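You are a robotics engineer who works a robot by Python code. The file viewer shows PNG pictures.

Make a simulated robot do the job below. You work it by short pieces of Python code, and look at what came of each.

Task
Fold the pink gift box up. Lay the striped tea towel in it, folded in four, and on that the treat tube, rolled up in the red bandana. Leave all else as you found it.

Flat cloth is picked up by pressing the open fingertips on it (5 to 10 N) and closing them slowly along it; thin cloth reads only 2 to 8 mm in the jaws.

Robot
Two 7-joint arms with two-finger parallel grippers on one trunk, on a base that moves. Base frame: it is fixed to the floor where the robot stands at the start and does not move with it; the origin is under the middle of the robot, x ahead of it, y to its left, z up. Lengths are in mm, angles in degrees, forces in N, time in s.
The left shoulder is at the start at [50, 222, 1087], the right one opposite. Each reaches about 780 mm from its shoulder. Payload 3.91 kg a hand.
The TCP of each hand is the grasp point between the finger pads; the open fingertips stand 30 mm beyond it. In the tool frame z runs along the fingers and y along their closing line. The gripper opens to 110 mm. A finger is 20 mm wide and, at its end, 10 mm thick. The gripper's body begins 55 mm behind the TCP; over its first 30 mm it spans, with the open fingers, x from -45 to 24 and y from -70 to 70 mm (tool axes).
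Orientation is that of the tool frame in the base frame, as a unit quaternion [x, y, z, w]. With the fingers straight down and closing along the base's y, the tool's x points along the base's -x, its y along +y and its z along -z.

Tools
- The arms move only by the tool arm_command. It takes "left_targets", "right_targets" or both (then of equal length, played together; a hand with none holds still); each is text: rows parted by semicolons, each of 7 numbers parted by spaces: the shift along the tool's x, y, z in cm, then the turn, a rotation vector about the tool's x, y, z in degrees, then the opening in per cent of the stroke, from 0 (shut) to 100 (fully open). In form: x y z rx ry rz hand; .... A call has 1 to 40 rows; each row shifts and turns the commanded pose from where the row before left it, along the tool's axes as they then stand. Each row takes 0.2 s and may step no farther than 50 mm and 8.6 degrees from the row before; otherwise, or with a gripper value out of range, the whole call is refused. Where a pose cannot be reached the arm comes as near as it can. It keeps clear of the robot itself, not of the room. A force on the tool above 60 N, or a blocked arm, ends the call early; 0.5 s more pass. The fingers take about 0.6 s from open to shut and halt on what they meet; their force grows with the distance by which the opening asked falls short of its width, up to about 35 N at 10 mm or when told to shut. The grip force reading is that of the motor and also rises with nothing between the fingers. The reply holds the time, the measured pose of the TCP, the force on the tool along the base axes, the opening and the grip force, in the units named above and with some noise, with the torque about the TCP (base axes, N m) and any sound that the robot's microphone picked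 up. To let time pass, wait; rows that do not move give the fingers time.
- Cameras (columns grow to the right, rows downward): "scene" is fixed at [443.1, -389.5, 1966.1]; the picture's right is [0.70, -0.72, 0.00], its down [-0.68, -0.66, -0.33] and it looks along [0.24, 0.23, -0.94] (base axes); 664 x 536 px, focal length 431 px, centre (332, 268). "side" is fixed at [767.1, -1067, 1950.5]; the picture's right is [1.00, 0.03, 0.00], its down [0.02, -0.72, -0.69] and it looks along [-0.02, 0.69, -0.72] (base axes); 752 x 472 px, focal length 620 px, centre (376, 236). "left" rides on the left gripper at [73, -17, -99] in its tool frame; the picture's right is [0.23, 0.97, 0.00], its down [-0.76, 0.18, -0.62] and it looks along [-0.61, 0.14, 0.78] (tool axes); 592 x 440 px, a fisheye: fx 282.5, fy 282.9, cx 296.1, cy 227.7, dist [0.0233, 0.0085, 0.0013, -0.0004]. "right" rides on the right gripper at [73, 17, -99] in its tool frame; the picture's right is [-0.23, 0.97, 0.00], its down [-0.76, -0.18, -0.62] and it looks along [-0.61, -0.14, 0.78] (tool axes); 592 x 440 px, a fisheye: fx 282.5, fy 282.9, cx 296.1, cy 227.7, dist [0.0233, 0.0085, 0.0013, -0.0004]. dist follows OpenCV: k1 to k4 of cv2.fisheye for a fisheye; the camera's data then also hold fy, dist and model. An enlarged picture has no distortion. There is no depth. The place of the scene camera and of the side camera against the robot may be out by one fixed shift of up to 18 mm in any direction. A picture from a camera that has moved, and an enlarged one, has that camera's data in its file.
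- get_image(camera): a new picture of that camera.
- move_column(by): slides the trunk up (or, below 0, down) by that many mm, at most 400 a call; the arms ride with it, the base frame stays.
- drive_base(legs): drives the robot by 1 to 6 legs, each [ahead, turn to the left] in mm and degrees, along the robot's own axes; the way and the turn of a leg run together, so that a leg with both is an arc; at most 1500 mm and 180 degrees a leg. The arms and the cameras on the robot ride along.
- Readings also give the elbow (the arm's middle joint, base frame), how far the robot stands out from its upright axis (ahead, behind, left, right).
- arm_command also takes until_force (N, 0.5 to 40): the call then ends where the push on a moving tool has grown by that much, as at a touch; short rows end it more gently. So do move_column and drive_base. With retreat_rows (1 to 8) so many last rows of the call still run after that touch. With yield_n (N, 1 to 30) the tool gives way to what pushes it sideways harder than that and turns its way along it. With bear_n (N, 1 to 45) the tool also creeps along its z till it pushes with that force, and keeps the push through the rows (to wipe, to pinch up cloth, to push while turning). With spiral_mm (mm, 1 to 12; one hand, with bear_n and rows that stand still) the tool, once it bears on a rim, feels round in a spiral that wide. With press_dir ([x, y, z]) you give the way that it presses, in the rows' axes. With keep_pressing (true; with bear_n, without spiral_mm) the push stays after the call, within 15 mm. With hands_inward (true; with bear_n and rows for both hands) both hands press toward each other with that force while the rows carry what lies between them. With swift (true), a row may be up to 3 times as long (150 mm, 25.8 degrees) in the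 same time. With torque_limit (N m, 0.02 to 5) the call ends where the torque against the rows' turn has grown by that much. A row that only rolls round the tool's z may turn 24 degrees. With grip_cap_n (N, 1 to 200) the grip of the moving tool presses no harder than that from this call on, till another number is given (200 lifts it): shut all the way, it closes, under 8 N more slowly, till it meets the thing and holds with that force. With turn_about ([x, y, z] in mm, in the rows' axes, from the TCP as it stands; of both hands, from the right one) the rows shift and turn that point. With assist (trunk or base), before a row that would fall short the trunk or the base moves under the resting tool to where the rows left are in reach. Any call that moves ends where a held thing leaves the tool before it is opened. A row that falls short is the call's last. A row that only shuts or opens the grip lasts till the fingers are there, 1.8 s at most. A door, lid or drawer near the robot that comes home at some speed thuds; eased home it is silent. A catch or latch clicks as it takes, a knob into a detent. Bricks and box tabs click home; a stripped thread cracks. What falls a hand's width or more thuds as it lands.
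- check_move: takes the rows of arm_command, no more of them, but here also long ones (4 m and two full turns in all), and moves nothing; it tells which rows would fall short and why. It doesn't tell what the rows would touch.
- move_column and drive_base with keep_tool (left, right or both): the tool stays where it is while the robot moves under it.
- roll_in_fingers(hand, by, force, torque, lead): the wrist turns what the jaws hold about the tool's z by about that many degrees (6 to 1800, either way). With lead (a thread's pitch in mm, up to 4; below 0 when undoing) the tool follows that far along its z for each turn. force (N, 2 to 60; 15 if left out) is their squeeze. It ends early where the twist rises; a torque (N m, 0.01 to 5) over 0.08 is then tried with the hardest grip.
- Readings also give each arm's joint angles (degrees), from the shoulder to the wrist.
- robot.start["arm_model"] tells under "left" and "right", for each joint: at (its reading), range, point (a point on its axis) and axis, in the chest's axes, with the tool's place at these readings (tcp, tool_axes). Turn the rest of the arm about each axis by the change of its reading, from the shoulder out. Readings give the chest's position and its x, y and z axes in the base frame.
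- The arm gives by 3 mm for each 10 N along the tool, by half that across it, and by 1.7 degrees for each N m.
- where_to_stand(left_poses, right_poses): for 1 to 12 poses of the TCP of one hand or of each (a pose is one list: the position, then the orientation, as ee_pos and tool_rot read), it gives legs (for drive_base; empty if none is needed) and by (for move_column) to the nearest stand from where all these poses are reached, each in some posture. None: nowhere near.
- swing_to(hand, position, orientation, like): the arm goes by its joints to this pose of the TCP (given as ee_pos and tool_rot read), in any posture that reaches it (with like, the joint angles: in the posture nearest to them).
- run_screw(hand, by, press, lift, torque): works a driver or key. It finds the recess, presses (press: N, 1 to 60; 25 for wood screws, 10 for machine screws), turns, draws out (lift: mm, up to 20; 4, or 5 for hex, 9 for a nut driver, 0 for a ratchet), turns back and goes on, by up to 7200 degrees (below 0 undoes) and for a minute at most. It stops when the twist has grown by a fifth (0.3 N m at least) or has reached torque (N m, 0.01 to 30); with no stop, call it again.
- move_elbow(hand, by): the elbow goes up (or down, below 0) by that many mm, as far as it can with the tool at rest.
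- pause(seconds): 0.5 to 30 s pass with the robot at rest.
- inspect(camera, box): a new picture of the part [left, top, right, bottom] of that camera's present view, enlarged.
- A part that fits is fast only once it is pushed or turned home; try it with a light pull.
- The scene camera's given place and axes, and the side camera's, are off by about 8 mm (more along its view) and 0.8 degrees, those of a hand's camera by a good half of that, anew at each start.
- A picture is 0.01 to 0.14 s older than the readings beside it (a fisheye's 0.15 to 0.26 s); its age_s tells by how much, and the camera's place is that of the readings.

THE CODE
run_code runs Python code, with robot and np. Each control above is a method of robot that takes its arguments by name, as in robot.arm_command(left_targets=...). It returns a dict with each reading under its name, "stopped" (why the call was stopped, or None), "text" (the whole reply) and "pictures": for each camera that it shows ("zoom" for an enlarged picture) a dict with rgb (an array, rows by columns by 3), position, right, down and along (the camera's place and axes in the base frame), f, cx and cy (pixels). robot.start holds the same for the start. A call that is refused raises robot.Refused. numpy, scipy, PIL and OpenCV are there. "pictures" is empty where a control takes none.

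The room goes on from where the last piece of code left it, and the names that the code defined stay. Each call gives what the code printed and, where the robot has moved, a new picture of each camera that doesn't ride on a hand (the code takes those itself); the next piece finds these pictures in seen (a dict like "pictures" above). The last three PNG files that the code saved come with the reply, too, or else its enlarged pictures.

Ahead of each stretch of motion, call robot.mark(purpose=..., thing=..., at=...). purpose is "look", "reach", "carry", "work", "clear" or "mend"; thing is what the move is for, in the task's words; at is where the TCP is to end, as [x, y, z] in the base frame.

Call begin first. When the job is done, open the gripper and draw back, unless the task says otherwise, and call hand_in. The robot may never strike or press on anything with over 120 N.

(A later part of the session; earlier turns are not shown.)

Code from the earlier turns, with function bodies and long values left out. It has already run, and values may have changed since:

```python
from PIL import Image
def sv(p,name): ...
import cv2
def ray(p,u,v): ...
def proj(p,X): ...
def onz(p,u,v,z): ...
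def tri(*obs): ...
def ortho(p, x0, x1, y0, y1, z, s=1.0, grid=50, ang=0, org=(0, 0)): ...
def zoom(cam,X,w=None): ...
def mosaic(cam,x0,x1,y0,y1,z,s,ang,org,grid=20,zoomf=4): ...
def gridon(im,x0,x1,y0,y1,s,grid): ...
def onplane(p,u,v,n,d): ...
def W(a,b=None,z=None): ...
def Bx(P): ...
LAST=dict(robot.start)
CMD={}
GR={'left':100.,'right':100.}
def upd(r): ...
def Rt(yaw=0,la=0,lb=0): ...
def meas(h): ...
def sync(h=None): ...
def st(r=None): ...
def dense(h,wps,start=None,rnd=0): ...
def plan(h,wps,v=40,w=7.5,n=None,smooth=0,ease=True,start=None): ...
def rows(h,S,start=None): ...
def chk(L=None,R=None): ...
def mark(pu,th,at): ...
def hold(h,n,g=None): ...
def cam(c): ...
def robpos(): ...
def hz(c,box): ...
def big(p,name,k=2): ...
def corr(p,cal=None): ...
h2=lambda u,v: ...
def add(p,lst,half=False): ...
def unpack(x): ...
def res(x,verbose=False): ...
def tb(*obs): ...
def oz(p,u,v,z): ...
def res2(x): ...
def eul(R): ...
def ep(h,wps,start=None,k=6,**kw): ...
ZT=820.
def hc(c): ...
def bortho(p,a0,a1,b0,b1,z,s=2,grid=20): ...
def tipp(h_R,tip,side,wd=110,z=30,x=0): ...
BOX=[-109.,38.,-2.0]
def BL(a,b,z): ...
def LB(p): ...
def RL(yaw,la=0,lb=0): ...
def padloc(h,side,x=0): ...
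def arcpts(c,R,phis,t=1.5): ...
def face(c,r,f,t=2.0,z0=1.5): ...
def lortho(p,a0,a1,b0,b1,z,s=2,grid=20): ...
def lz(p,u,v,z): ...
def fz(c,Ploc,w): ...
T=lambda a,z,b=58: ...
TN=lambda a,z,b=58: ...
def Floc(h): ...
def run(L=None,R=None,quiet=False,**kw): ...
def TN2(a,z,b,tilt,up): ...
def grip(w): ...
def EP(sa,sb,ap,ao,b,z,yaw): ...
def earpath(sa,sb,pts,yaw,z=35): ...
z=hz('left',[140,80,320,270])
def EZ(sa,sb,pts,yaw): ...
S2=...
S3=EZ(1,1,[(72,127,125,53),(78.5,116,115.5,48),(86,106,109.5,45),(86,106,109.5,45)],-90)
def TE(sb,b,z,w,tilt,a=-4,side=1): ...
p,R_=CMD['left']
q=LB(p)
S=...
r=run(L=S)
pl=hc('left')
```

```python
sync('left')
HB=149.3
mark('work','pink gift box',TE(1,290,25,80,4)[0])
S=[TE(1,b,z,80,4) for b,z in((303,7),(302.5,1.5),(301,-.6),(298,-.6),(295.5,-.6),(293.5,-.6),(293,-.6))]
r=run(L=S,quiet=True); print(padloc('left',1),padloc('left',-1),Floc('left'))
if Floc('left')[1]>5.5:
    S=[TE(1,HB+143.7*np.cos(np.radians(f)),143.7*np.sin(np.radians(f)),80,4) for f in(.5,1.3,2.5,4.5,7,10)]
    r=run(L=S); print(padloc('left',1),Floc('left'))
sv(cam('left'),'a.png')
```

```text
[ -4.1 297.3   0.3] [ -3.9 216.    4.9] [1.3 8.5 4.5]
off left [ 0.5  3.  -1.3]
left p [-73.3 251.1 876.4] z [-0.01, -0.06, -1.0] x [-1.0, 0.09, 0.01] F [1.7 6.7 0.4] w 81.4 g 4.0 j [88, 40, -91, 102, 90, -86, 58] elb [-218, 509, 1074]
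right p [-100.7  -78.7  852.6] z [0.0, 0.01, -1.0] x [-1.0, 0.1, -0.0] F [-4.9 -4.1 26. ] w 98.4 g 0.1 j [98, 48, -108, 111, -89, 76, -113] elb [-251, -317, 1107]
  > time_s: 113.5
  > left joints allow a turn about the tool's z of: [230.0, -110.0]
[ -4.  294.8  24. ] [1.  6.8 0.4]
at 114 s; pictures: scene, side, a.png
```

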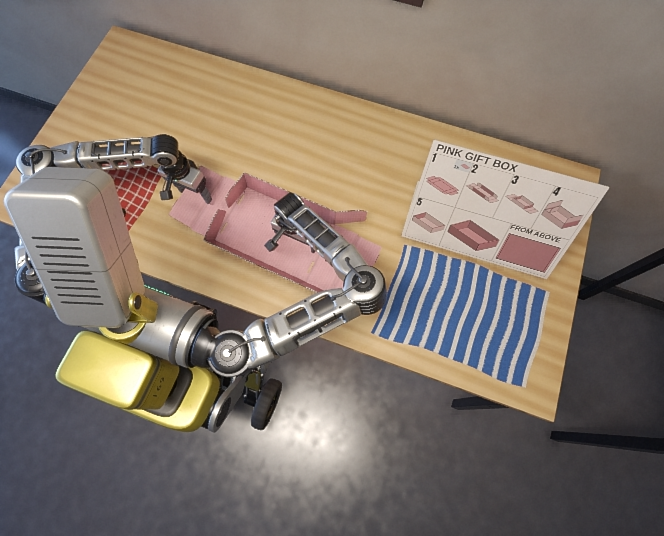

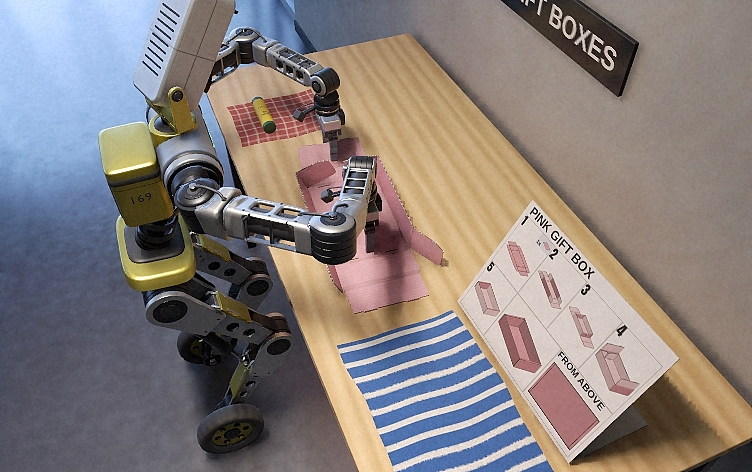

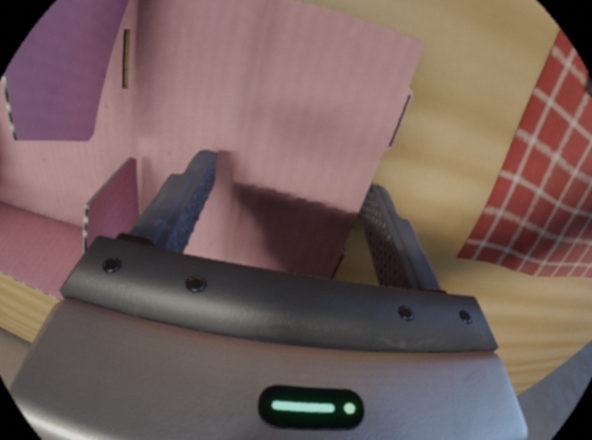

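```python
def arcE(sb,R,fs,w=80,tilt=4): return [TE(sb,HB+R*np.cos(np.radians(f)),R*np.sin(np.radians(f)),w,tilt) for f in fs]
S=arcE(1,143.7,[13,17,22,27,32,38,44,50,55])
mark('work','pink gift box',S[-1][0])
r=run(L=S); print(padloc('left',1),Floc('left'))
sv(cam('left'),'a.png'); sv(fz('side',(0,200,50),126),'b.png')
```

```text
off left [-0.1  0.5  0.2]
left p [-79.4 189.8 970.6] z [-0.01, -0.07, -1.0] x [-1.0, 0.09, 0.0] F [0.5 2.5 1.1] w 80.6 g 0.8 j [97, 29, -85, 98, 99, -94, 65] elb [-193, 462, 1118]
right p [-100.6  -78.8  852.6] z [0.0, 0.01, -1.0] x [-1.0, 0.1, -0.0] F [-4.7 -2.9 23.9] w 98.4 g 0.1 j [96, 48, -107, 111, -90, 77, -113] elb [-250, -319, 1104]
  > time_s: 115.7
  > left joints allow a turn about the tool's z of: [230.0, -110.0]
[ -4.2 232.6 118. ] [0.2 2.6 1.1]
at 116 s; pictures: scene, side, a.png, b.png
```

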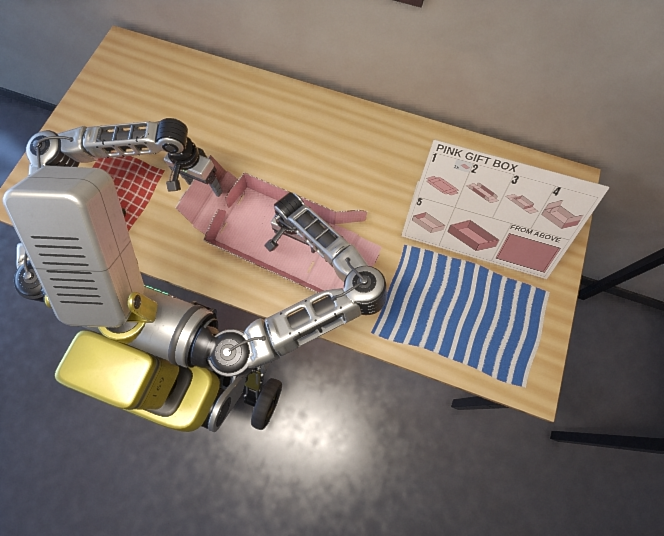

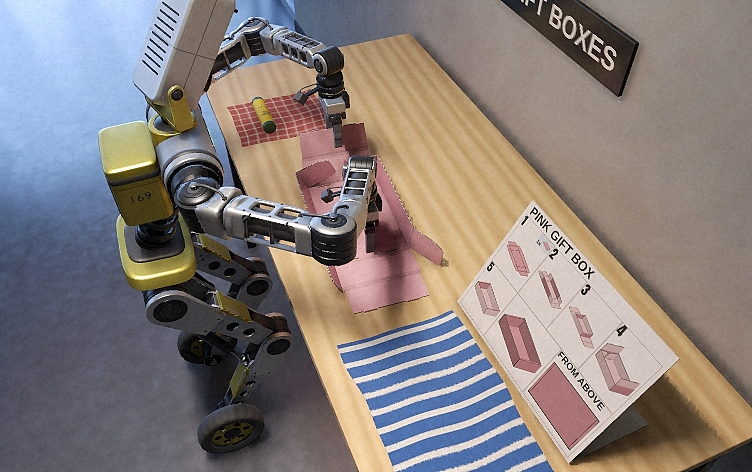

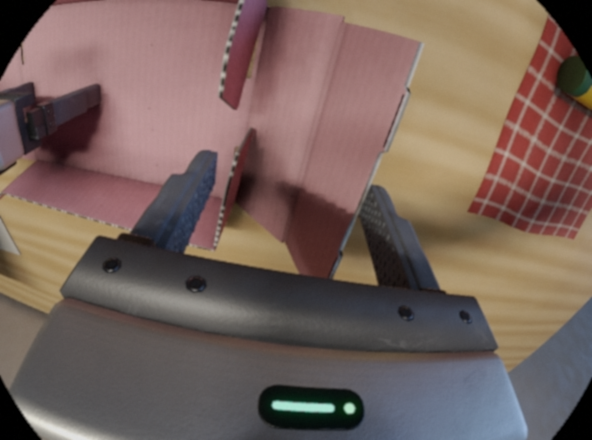

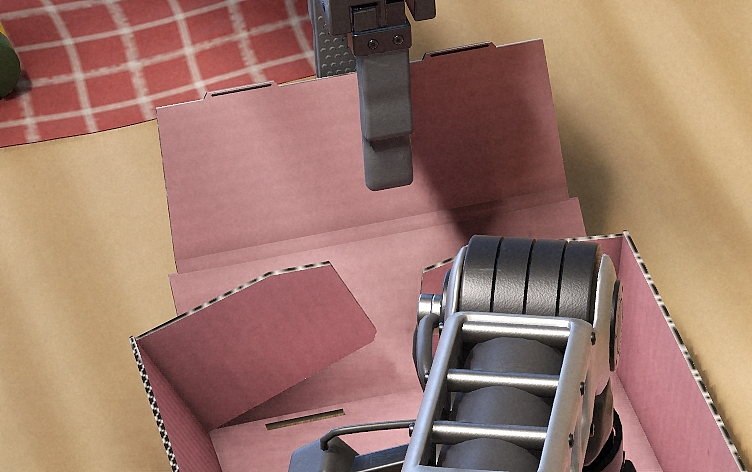

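```python
def la_(p,u,v,a):
    o,d=ray(corr(p),u,v); o2=LB(Bx(o)); d2=LB(Bx(o+d))-o2; return o2+d2*(a-o2[0])/d2[0]
pl=hc('left')
n=la_(pl,345.5,16.5,-98); t=la_(pl,423.5,43.5,-90.5); n2=la_(pl,287.5,241,98)
print(n,t,n2)
for q in(n,n2): print('outer',np.degrees(np.arctan2(q[2]-1.5,q[1]-HB)),np.hypot(q[2]-1.5,q[1]-HB))
print('inner',np.degrees(np.arctan2(t[2]-n[2],t[1]-n[1])))
def side_ortho(p,a,b0,b1,z0,z1,s=4,grid=20):
    q=corr(p); Z=np.arange(z1,z0,-1/s); B=np.arange(b1,b0,-1/s); X,Y=np.meshgrid(Z,B,indexing='ij')
    t=np.radians(BOX[2]); P=np.stack([BOX[0]+a*np.cos(t)-Y*np.sin(t),BOX[1]+a*np.sin(t)+Y*np.cos(t),ZT+X],-1)
    uv=(proj(q,W(P))-0.5).astype(np.float32)
    return gridon(cv2.remap(p['rgb'],uv[...,0],uv[...,1],cv2.INTER_CUBIC),z0,z1,b0,b1,s,grid)
z=hz('left',[200,0,450,290]); big(z,'a.png',1.6)
```

```text
[-98.  200.1  49.2] [-90.5 231.2 121.9] [ 98.  204.7  46.7]
outer 43.221213808685626 69.72347564004198
outer 39.21698726312693 71.45095872113406
inner 66.84787420918181
at 116 s; pictures: a.png
```

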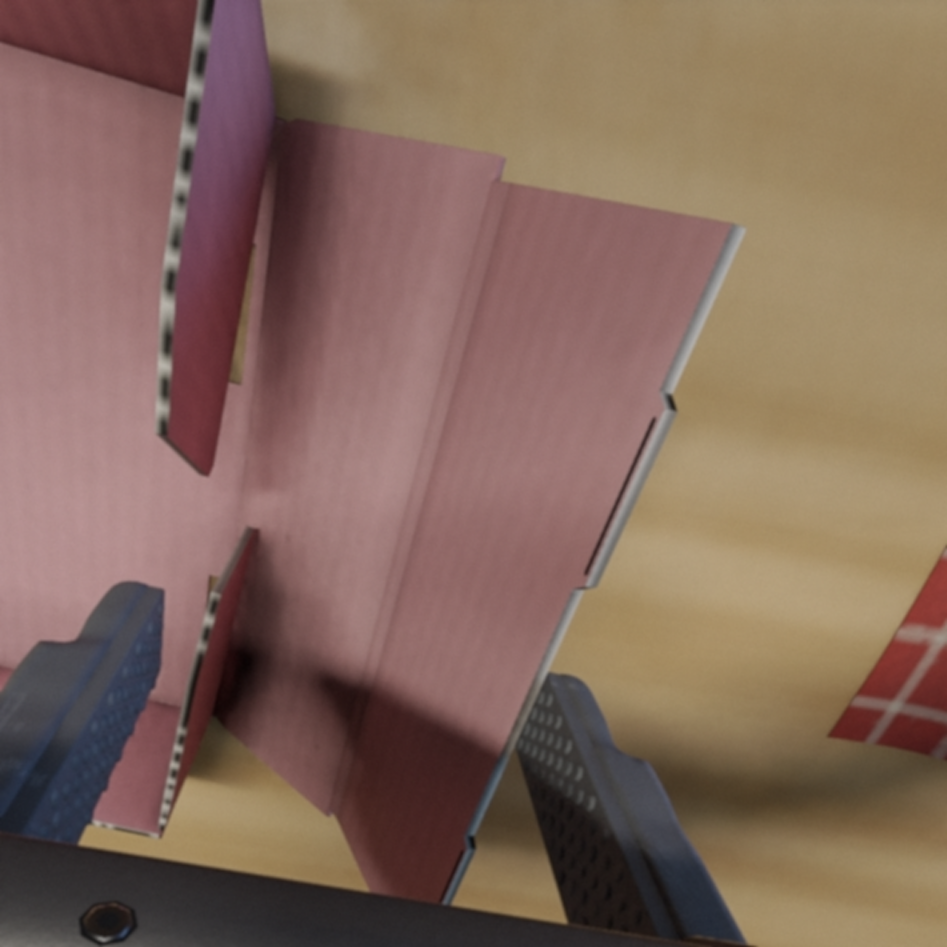

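```python
def inner_pt(th,r,t=1.5):
    a=np.radians(th); h2=np.array([HB-6.5*np.sin(a/2),74.7+6.5*np.cos(a/2)])
    return h2+r*np.array([-np.sin(a),np.cos(a)])+t*np.array([np.cos(a),np.sin(a)])
S=[TE(1,b,z,w,4) for b,z,w in((223,118,76),(211,117,70),(197,116,64),(182,116,58),(167,117,52),(152,118,47),(140,119,44),(132,119,42))]
mark('work','pink gift box',S[-1][0])
r=run(L=S); print(padloc('left',1),Floc('left'),inner_pt(25,42))
sv(cam('left'),'a.png'); sv(fz('side',(0,150,50),126),'b.png')
```

```text
off left [0.1 0.5 0.2]
left p [-86.7 109.4 970.6] z [-0.01, -0.07, -1.0] x [-1.0, 0.09, 0.0] F [1.3 2.9 1.1] w 41.5 g 1.0 j [98, 15, -86, 90, 99, -93, 71] elb [-172, 394, 1125]
right p [-100.6  -78.8  852.6] z [0.0, 0.01, -1.0] x [-1.0, 0.1, -0.0] F [-5.  -2.9 26. ] w 98.4 g 0.1 j [97, 48, -106, 111, -90, 77, -113] elb [-251, -318, 1103]
  > time_s: 117.9
  > left joints allow a turn about the tool's z of: [240.0, -100.0]
[ -4.1 132.4 119.3] [1.  3.  1.1] [131.5 119.7]
at 118 s; pictures: scene, side, a.png, b.png
```

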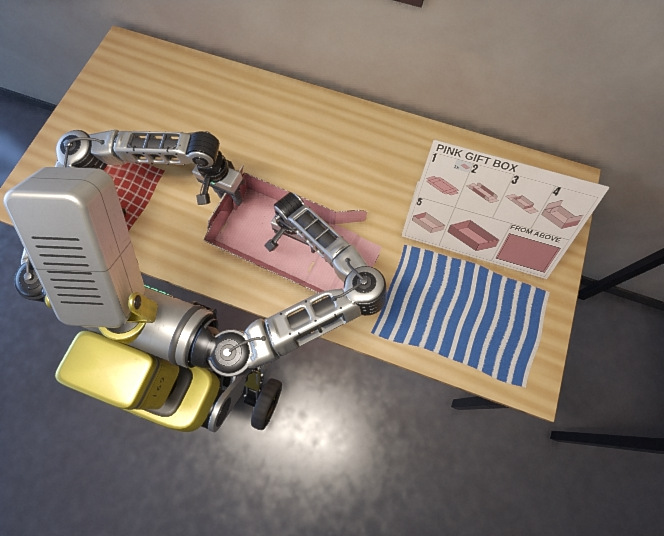

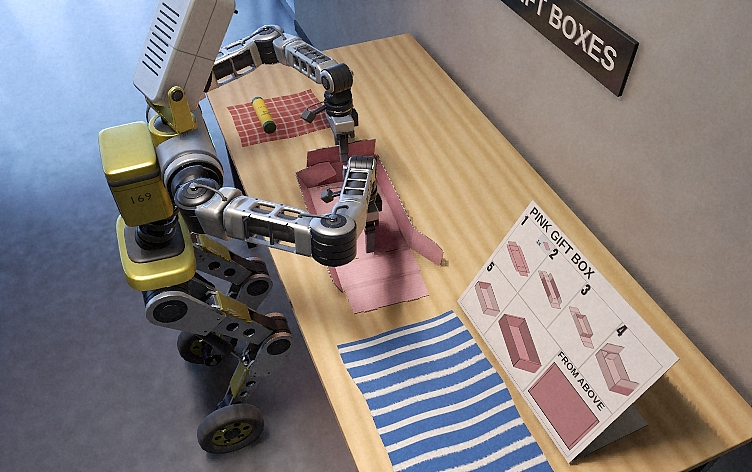

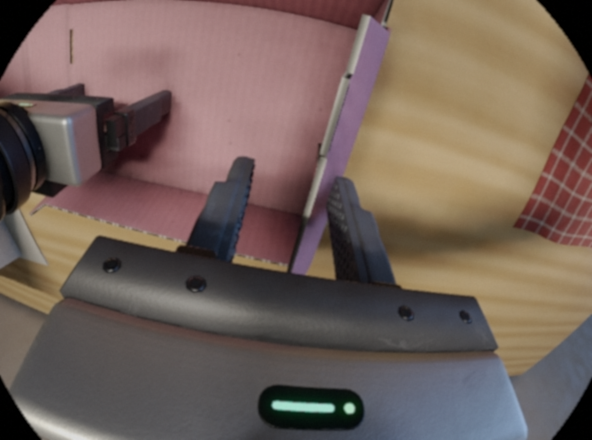

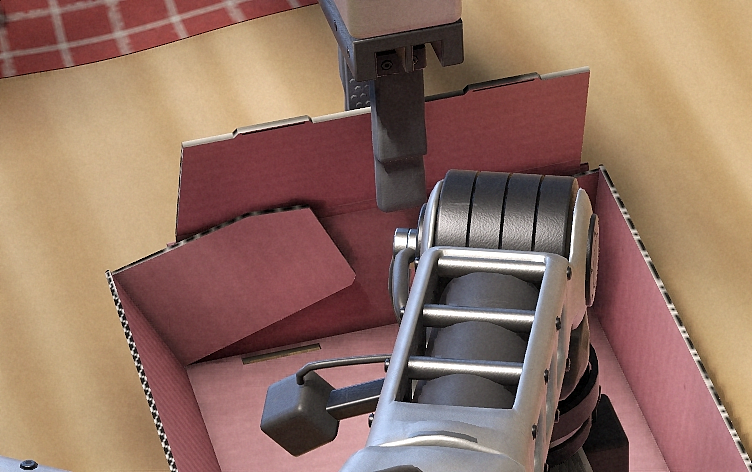

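```python
S=[TE(1,*inner_pt(th,42),42,4) for th in(36,48,60,72,83,92,97)]
mark('work','pink gift box',S[-1][0])
r=run(L=S); print(padloc('left',1),Floc('left'))
sv(cam('left'),'a.png'); sv(fz('side',(0,150,50),126),'b.png'); sv(fz('scene',(0,130,50),112),'c.png')
```

```text
off left [-0.3 -1.8  5. ]
left p [-89.9  77.8 931.8] z [-0.01, -0.07, -1.0] x [-1.0, 0.09, 0.0] F [ 0.3 -0.3  7.7] w 41.0 g 0.1 j [95, 10, -90, 88, 97, -88, 73] elb [-166, 368, 1111]
right p [-100.6  -78.8  852.7] z [0.0, 0.01, -1.0] x [-1.0, 0.1, -0.0] F [-4.9 -2.1 23.7] w 98.4 g 0.0 j [97, 48, -107, 111, -90, 77, -113] elb [-251, -318, 1104]
  > time_s: 119.9
  > left joints allow a turn about the tool's z of: [240.0, -100.0]
[ -4.3 100.3  80.5] [ 0.3 -0.3  7.7]
at 120 s; pictures: scene, side, a.png, b.png, c.png
```

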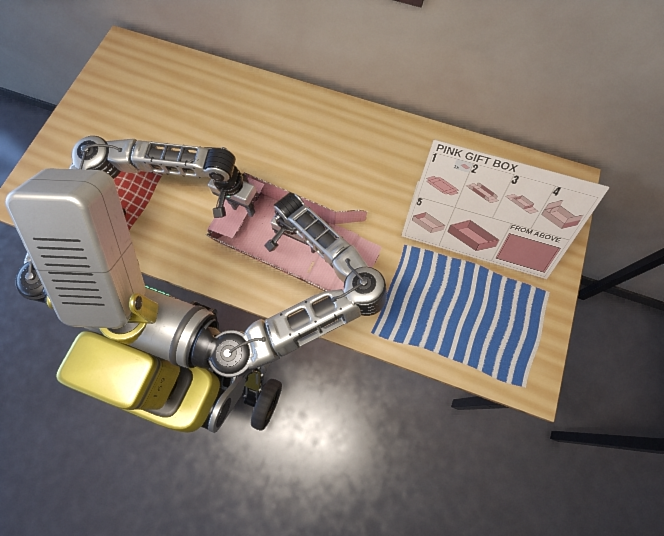

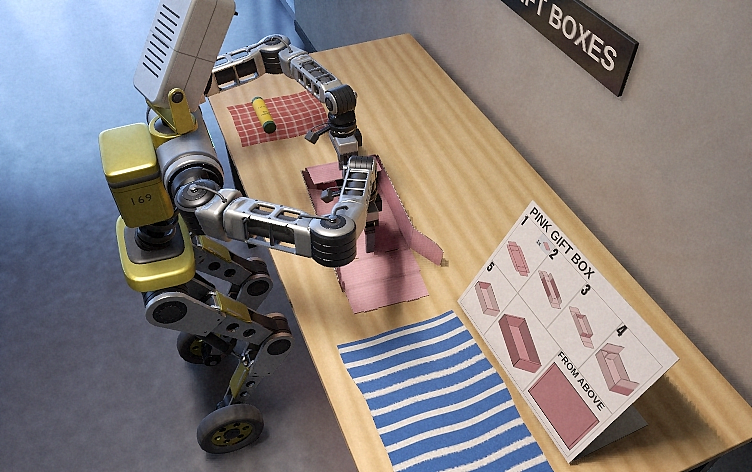

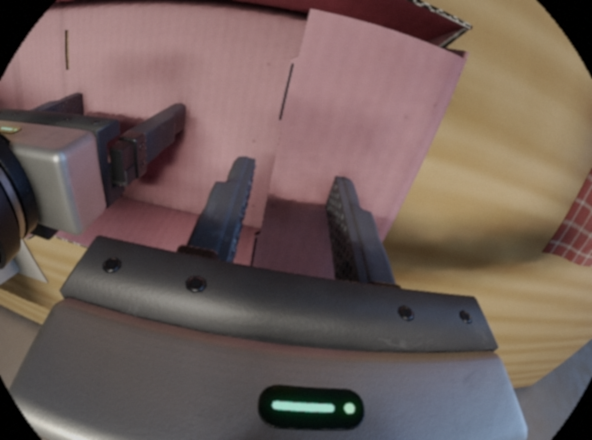

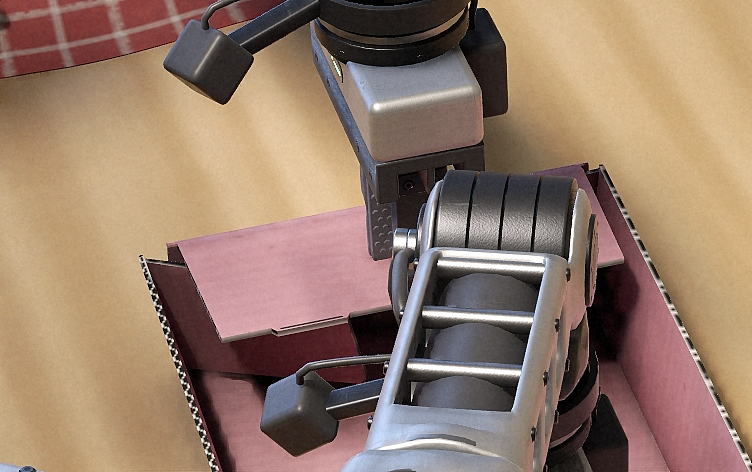

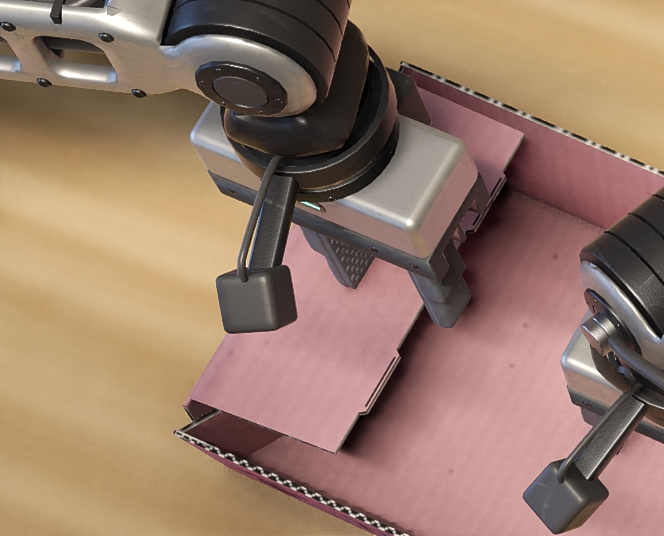

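```python
zs_=fz('scene',(0,130,50),112); zd_=fz('side',(0,150,50),126); pl=hc('left')
Image.fromarray(np.hstack([lortho(zs_,-130,130,40,180,75,4),lortho(pl,-130,130,40,180,79,4)])).save('a.png')
z=robot.inspect(camera='side',box=[290,140,360,200])['pictures']['zoom']; z['name']='side'; zE=z
im=np.clip((z['rgb']/255.)**0.55*255,0,255).astype(np.uint8); Image.fromarray(cv2.resize(im,None,fx=1.5,fy=1.5)).save('b.png')
for nm,(u,v),zz in[('tip top',(350,320),62),('tip bot',(368,355),14),('root top',(143,258),73)]:
    print(nm,[lz(zd_,u,v,h).round().tolist() for h in(zz-8,zz,zz+8)])
```

```text
tip top [[-28.0, 96.0, 54.0], [-30.0, 87.0, 62.0], [-32.0, 78.0, 70.0]]
tip bot [[-14.0, 124.0, 6.0], [-16.0, 116.0, 14.0], [-18.0, 107.0, 22.0]]
root top [[-109.0, 151.0, 65.0], [-110.0, 142.0, 73.0], [-111.0, 132.0, 81.0]]
at 120 s; pictures: a.png, b.png
```

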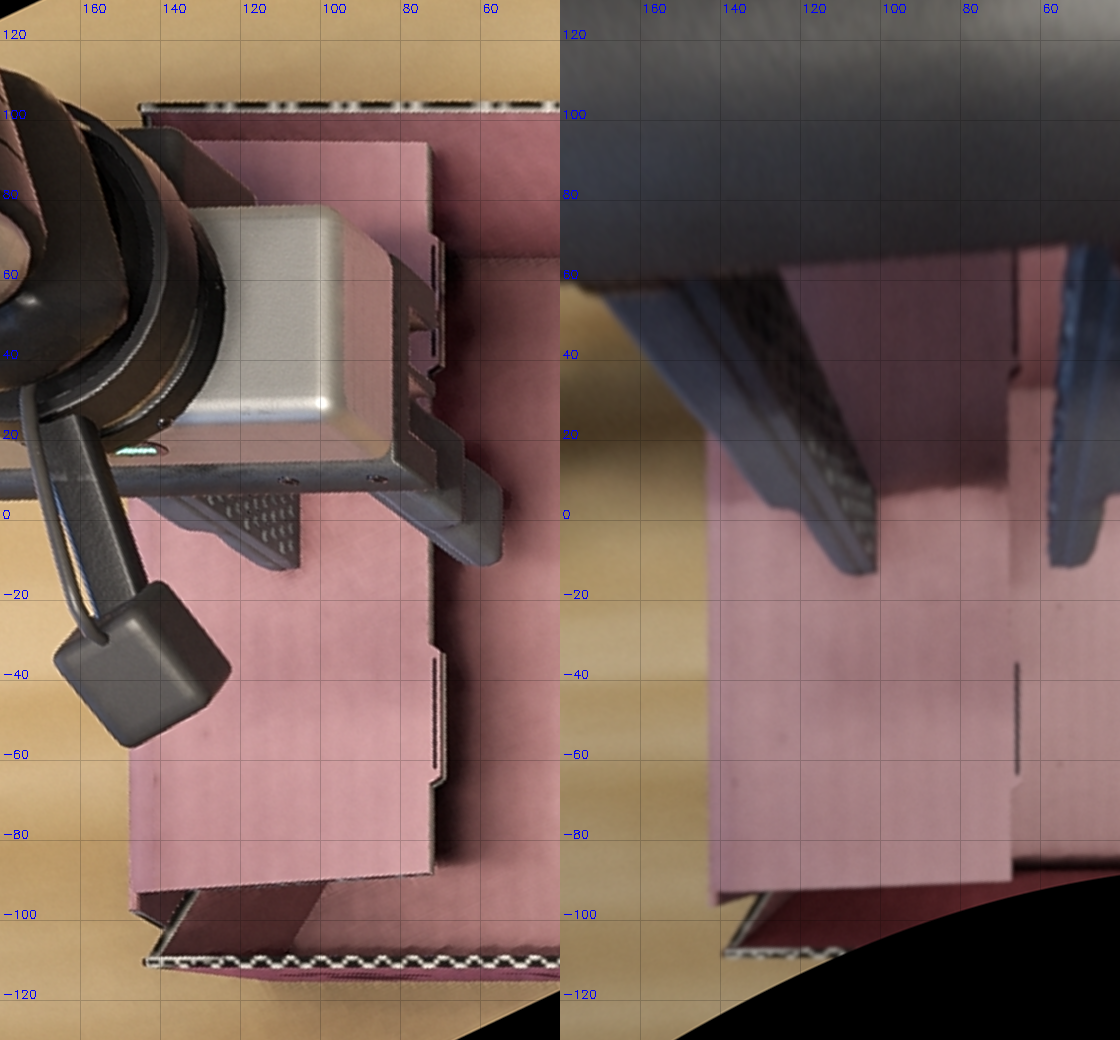

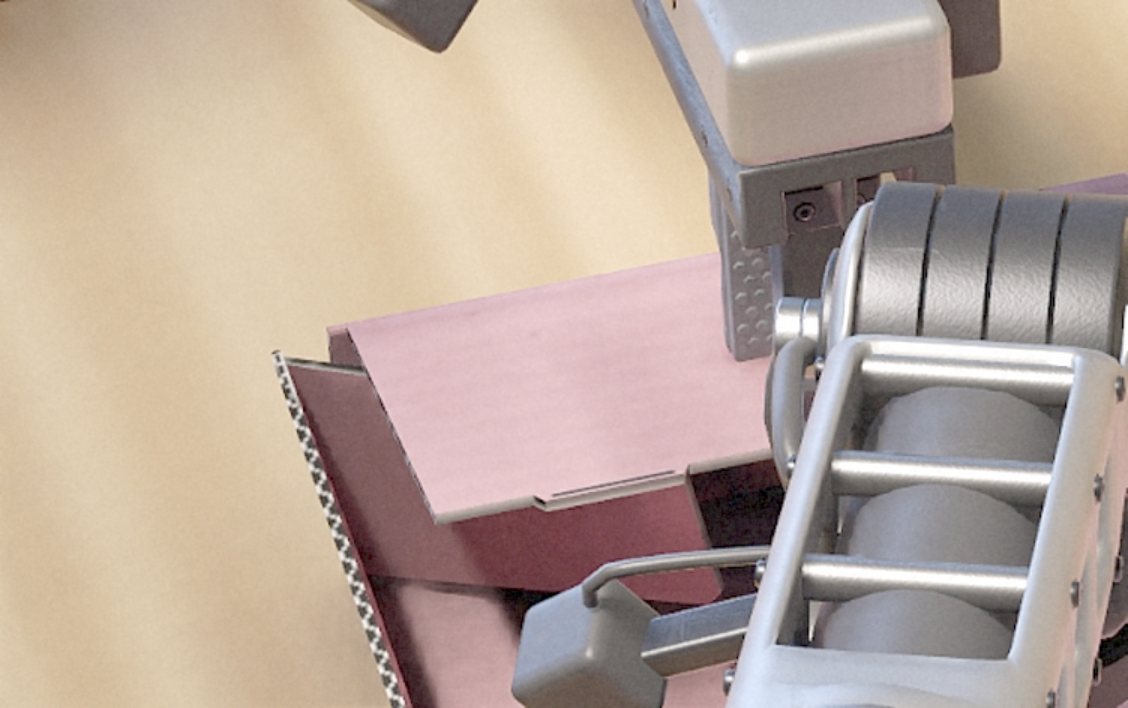

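```python
S=[TE(1,101.5,70.5,42,4),TE(1,101.5,70.5,25,4),TE(1,101.5,70.5,9,4)]
S+=[TE(1,b,z,w,t,side=-1) for b,z,w,t in((92.5,71,9,-3),(92.5,71,13,-10),(92.5,71,32,-14),(92.5,71,52,-14),(93,70,65,-14))]
mark('work','pink gift box',TE(1,104,48,50,-3,side=-1)[0])
chk(L=S)
r=run(L=S,quiet=True); print(padloc('left',-1),padloc('left',1),Floc('left'))
sv(cam('left'),'a.png')
z=robot.inspect(camera='side',box=[290,130,380,200])['pictures']['zoom']; im=np.clip((z['rgb']/255.)**0.6*255,0,255).astype(np.uint8); Image.fromarray(im).save('b.png')
```

```text
every row is in reach
[-4.3 89.6 72.7] [ -4.3 153.8  87.9] [ 0.7 -3.9  5.1]
at 122 s; pictures: scene, side, a.png, b.png
```

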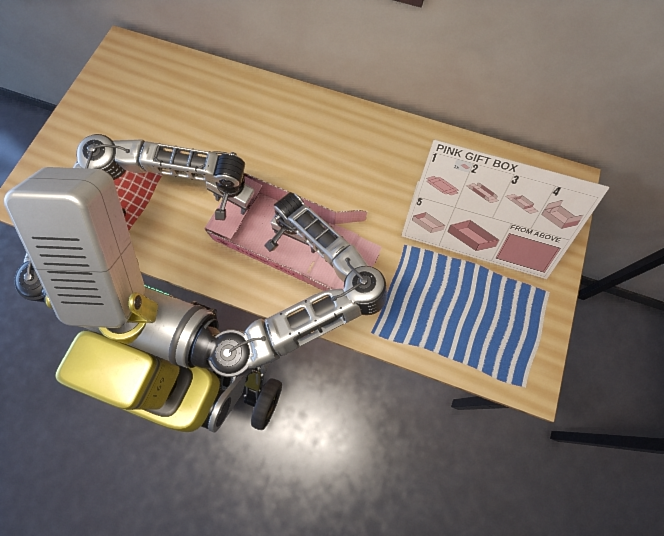

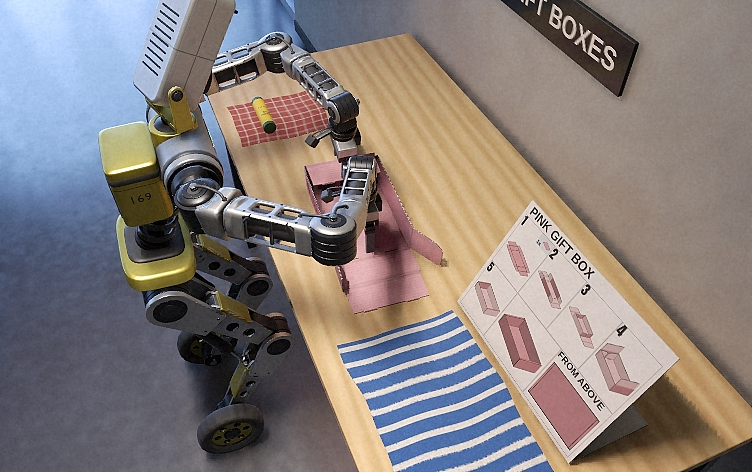

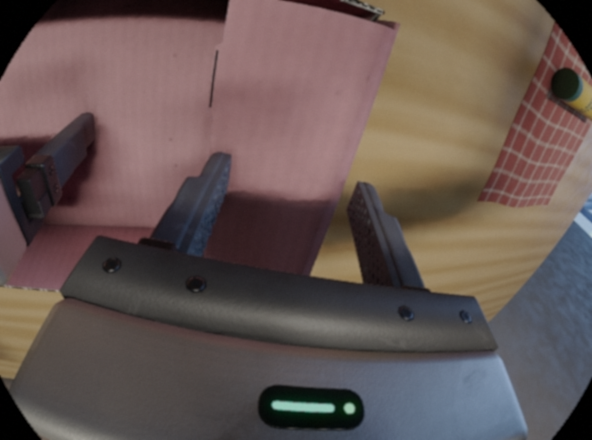

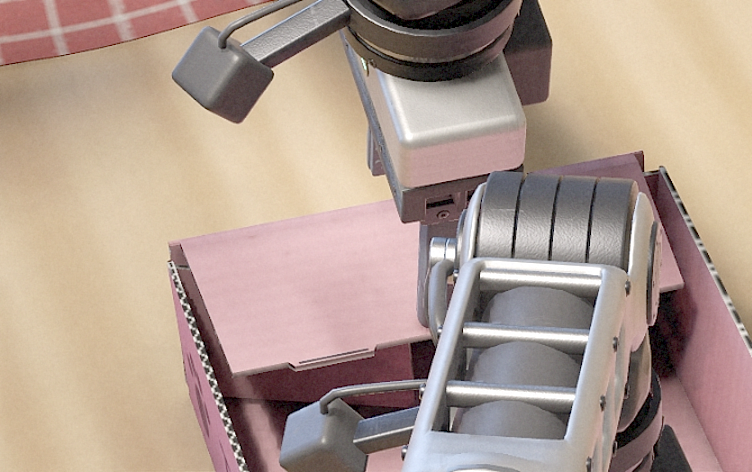

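```python
S=[TE(1,b,z,w,t,side=-1) for b,z,w,t in((94,65,63,-11),(96,59,60,-8),(98.5,53,57,-5),(102,47,53,-3))]
r=run(L=S,until_force=9); print(padloc('left',-1),padloc('left',1),Floc('left'))
sv(cam('left'),'a.png')
z=robot.inspect(camera='side',box=[290,130,380,200])['pictures']['zoom']; im=np.clip((z['rgb']/255.)**0.6*255,0,255).astype(np.uint8); Image.fromarray(im).save('b.png')
sv(fz('scene',(0,130,50),112),'c.png')
```

```text
off left [ -1.2 -10.8  26.6]
STOPPED: stopped in row 3 (left hand): the force on the tool changed by as much as was asked; the commanded pose now lies on the row's line, as far along as the tool got
left p [-86.7 111.8 924.9] z [0.01, 0.14, -0.99] x [-1.0, 0.1, 0.0] F [-0.6 -0.8  4.3] w 57.6 g 0.2 j [97, 9, -93, 87, 95, -96, 72] elb [-166, 363, 1118]
right p [-100.6  -78.8  852.6] z [0.0, 0.01, -1.0] x [-1.0, 0.1, -0.0] F [-4.7 -2.2 25.4] w 98.4 g 0.0 j [97, 48, -107, 111, -90, 77, -113] elb [-251, -317, 1104]
  > time_s: 123.2
  > left joints allow a turn about the tool's z of: [240.0, -100.0]
  > stopped in row 3 (left hand): the force on the tool changed by as much as was asked; the commanded pose now lies on the row's line, as far along as the tool got
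[-4.3 91.8 71.2] [ -4.1 148.8  79.2] [-0.5 -0.9  4.3]
at 123 s; pictures: scene, side, a.png, b.png, c.png
```

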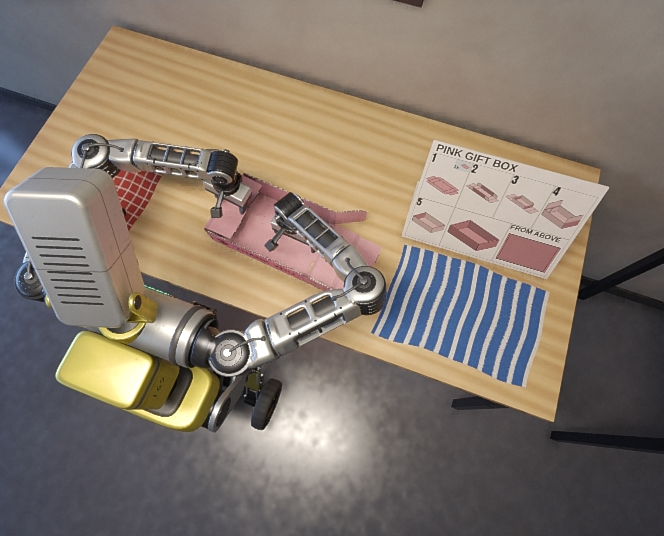

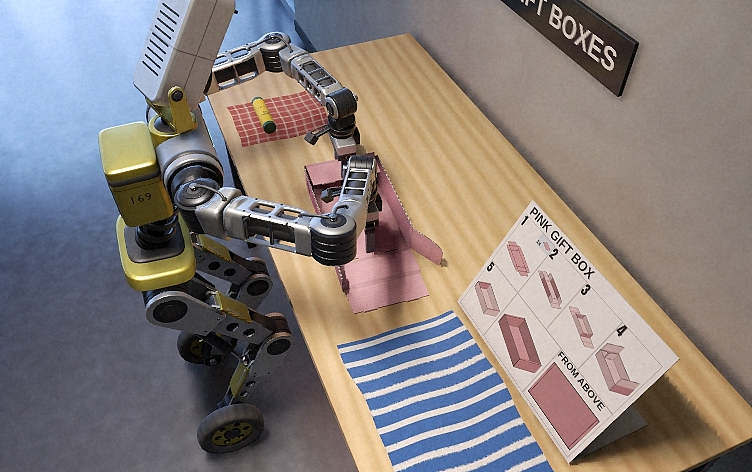

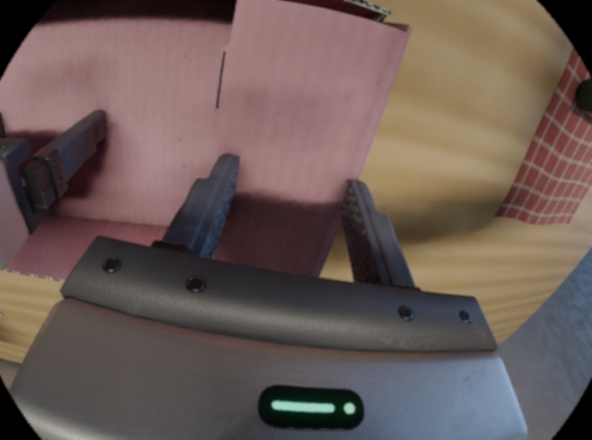

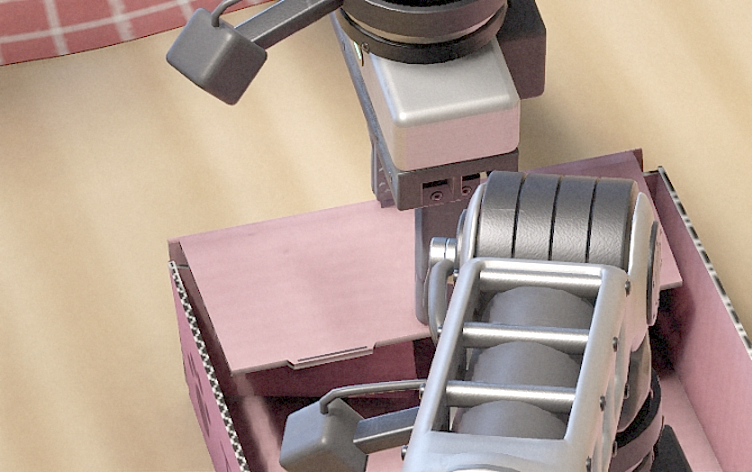

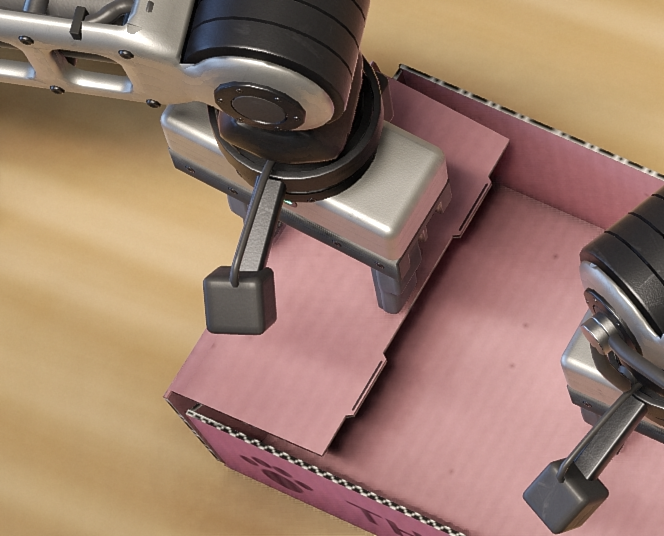

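```python
sync('right'); p,R_=CMD['right']; CMD['right']=(p+[2.5,1,-12.6],R_)
Rv=RL(-90)
def HW(ao,w,z,b=-65): return (BL(-ao+w/2,b,z+30),Rv,grip(w))
S=ep('right',[(p+[0,0,25],(BOX[2]-5,0,0),80),(BL(-20,-72,118),(BOX[2]-45,0,0),60),(HW(108,60,90)[0],(BOX[2]-88,0,0),55),(HW(108,60,40)[0],(BOX[2]-90,0,0),55)],smooth=.4)
chk(R=S)
mark('mend','pink gift box',HW(99,60,3)[0])
r=run(R=S); sync('right'); print(padloc('right',-1),padloc('right',1))
pr=hc('right'); sv(pr,'a.png')
Image.fromarray(np.hstack([lortho(pr,-130,130,-80,170,3,3),lortho(pr,-130,130,-80,170,74,3)])).save('b.png')
Image.fromarray(lortho(fz('scene',(0,0,0),250),-190,250,-320,320,3,2)).save('c.png')
```

```text
every row is in reach
off right [-2.1 -1.3  1. ]
left p [-85.1 112.  923.8] z [0.01, 0.14, -0.99] x [-1.0, 0.1, 0.01] F [-0.7 -0.5  3.5] w 57.6 g 0.3 j [97, 9, -93, 87, 95, -96, 72] elb [-166, 363, 1118]
right p [-179.2  -62.8  891. ] z [-0.0, -0.0, -1.0] x [0.09, 1.0, -0.01] F [0.2 0.1 1.9] w 59.8 g 0.0 j [106, 52, -108, 129, -86, 80, -9] elb [-269, -331, 1131]
  > time_s: 126.6
  > right joints allow a turn about the tool's z of: [180.0, -160.0]
[-110.   -66.6   41.1] [-50.2 -66.7  40.9]
at 127 s; pictures: scene, side, a.png, b.png, c.png
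```

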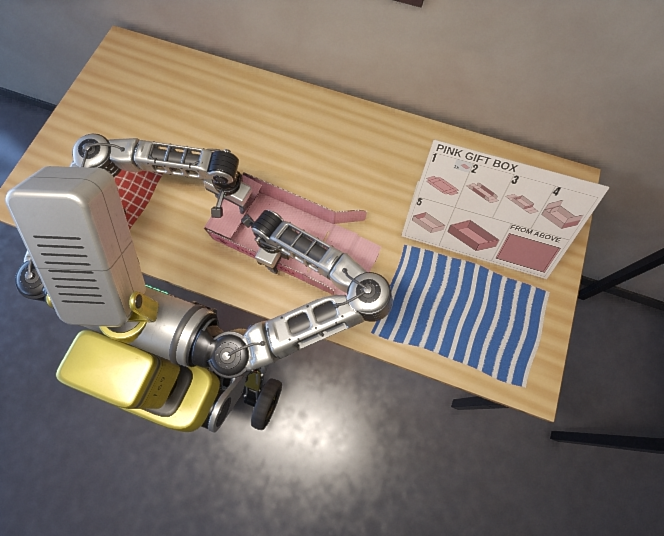

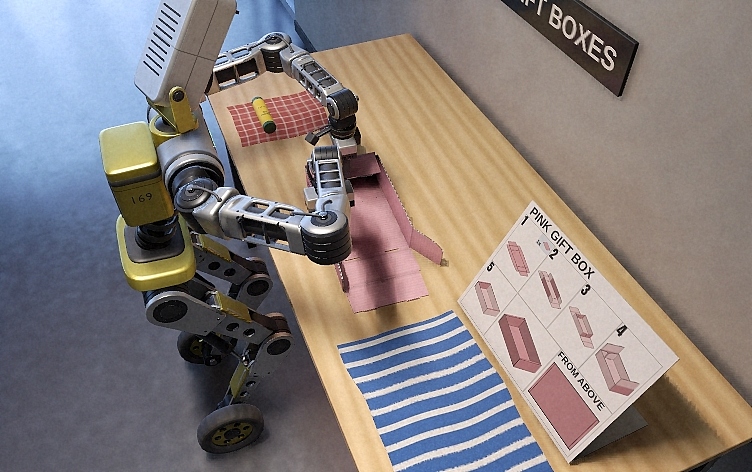

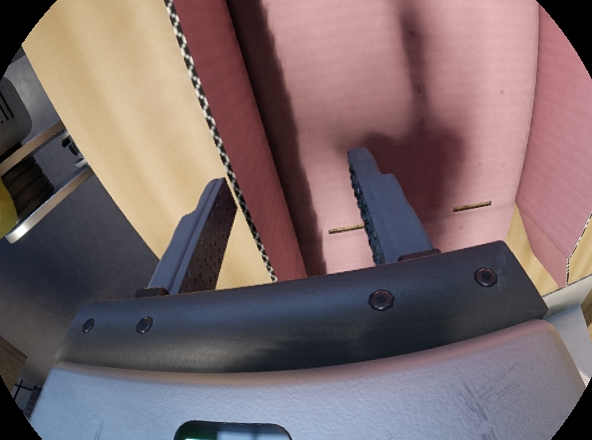

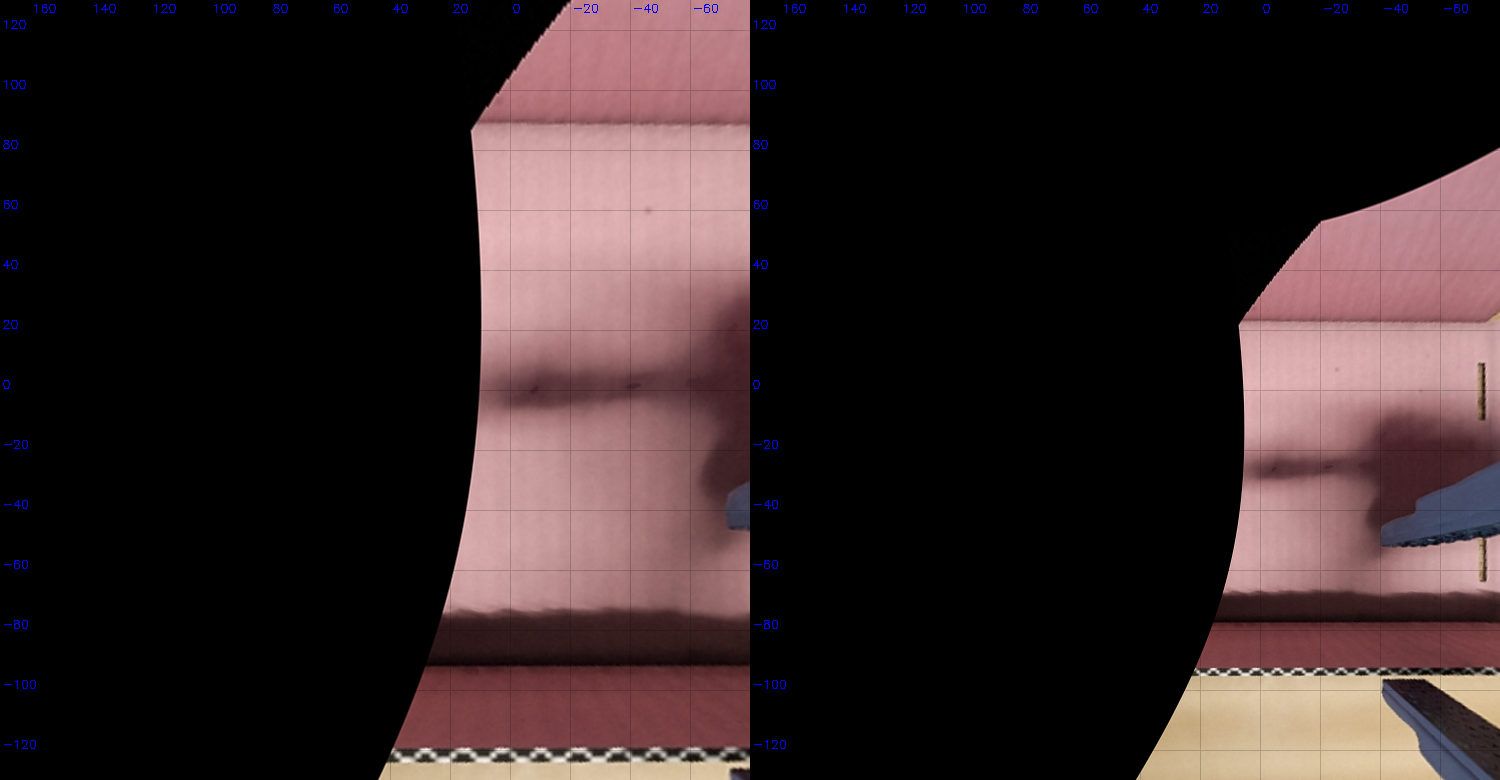

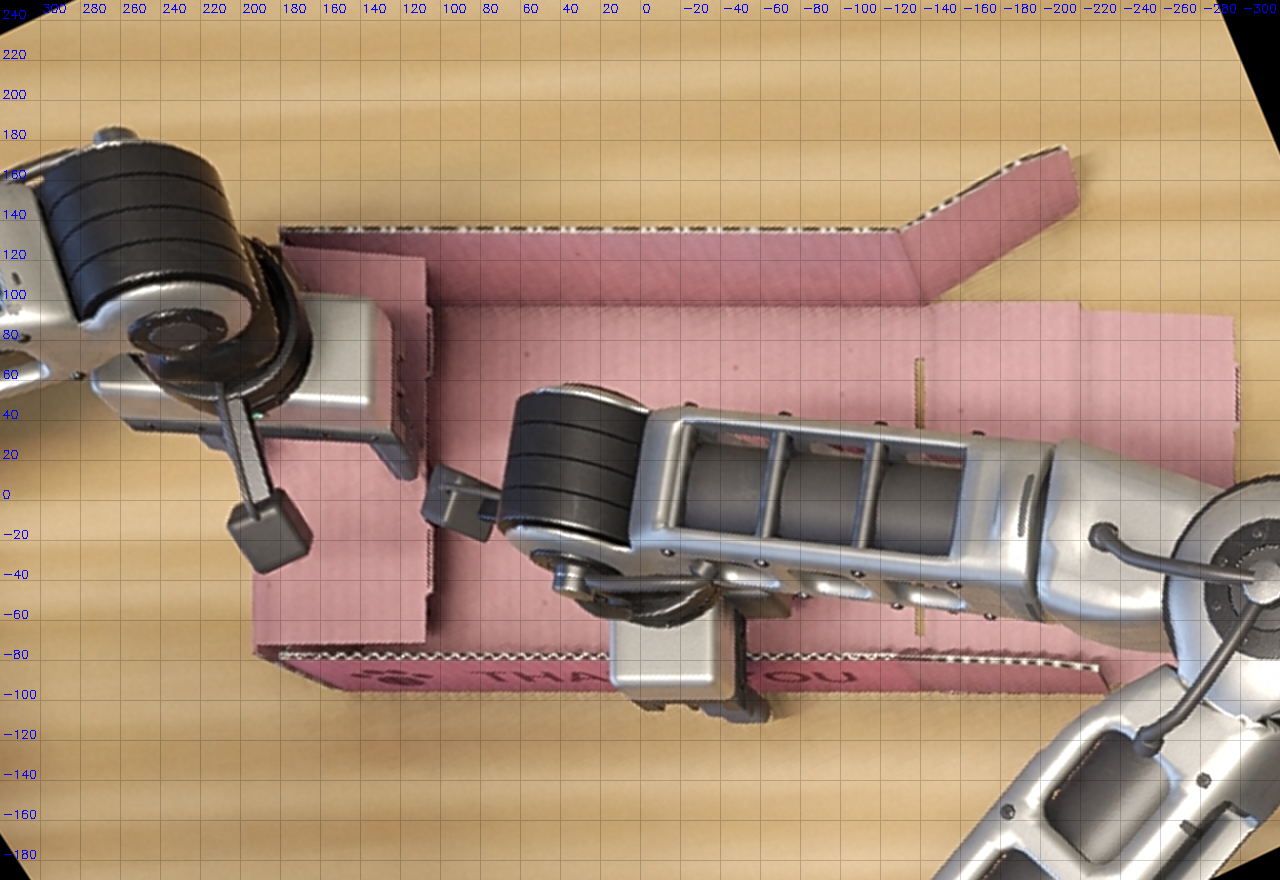

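```python
mark('mend','pink gift box',HW(98,60,3)[0])
r=run(R=plan('right',[HW(103,60,16)[:2],HW(98,60,5)[:2]],v=14,ease=False)+[HW(98,60,5)]*4,bear_n=12,keep_pressing=True,quiet=True)
print(padloc('right',-1),Floc('right'))
sync('left'); p,R_=CMD['left']; CMD['left']=(p+[0,0,-1.8],R_); GR['left']=grip(57.6)
S=[TE(1,b,z,w,t,side=-1) for b,z,w,t in((88.5,72,58,-8),(85.5,77,58,-8),(85,83,58,-8),(85,85,58,-8))]
r=run(L=S); print(padloc('left',-1),padloc('left',1),Floc('left'))
sv(cam('left'),'a.png')
z=robot.inspect(camera='side',box=[290,130,400,220])['pictures']['zoom']; im=np.clip((z['rgb']/255.)**0.6*255,0,255).astype(np.uint8); Image.fromarray(im).save('b.png')
z=fz('scene',(0,110,50),112); im=np.clip((z['rgb']/255.)**0.7*255,0,255).astype(np.uint8); Image.fromarray(im).save('c.png')
```

```text
[-97.9 -65.3   2.3] [-3.5 -2.9 11.6]
off left [-0.3  0.3  1.1]
left p [-87.5 105.6 939.8] z [0.01, 0.14, -0.99] x [-1.0, 0.1, 0.0] F [-0.4  0.9  1. ] w 57.4 g 0.2 j [98, 8, -92, 86, 96, -98, 73] elb [-166, 356, 1125]
right p [-167.2  -62.6  852.4] z [0.01, -0.01, -1.0] x [0.09, 1.0, -0.01] F [-2.1 -2.1 10.8] w 59.8 g 0.1 j [100, 50, -110, 126, -93, 76, -10] elb [-260, -326, 1112]
  > time_s: 129.4
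  > left joints allow a turn about the tool's z of: [240.0, -100.0]
[-4.5 85.7 86. ] [ -4.3 142.5  94.2] [-0.4  0.9  1. ]
at 129 s; pictures: scene, side, a.png, b.png, c.png
```

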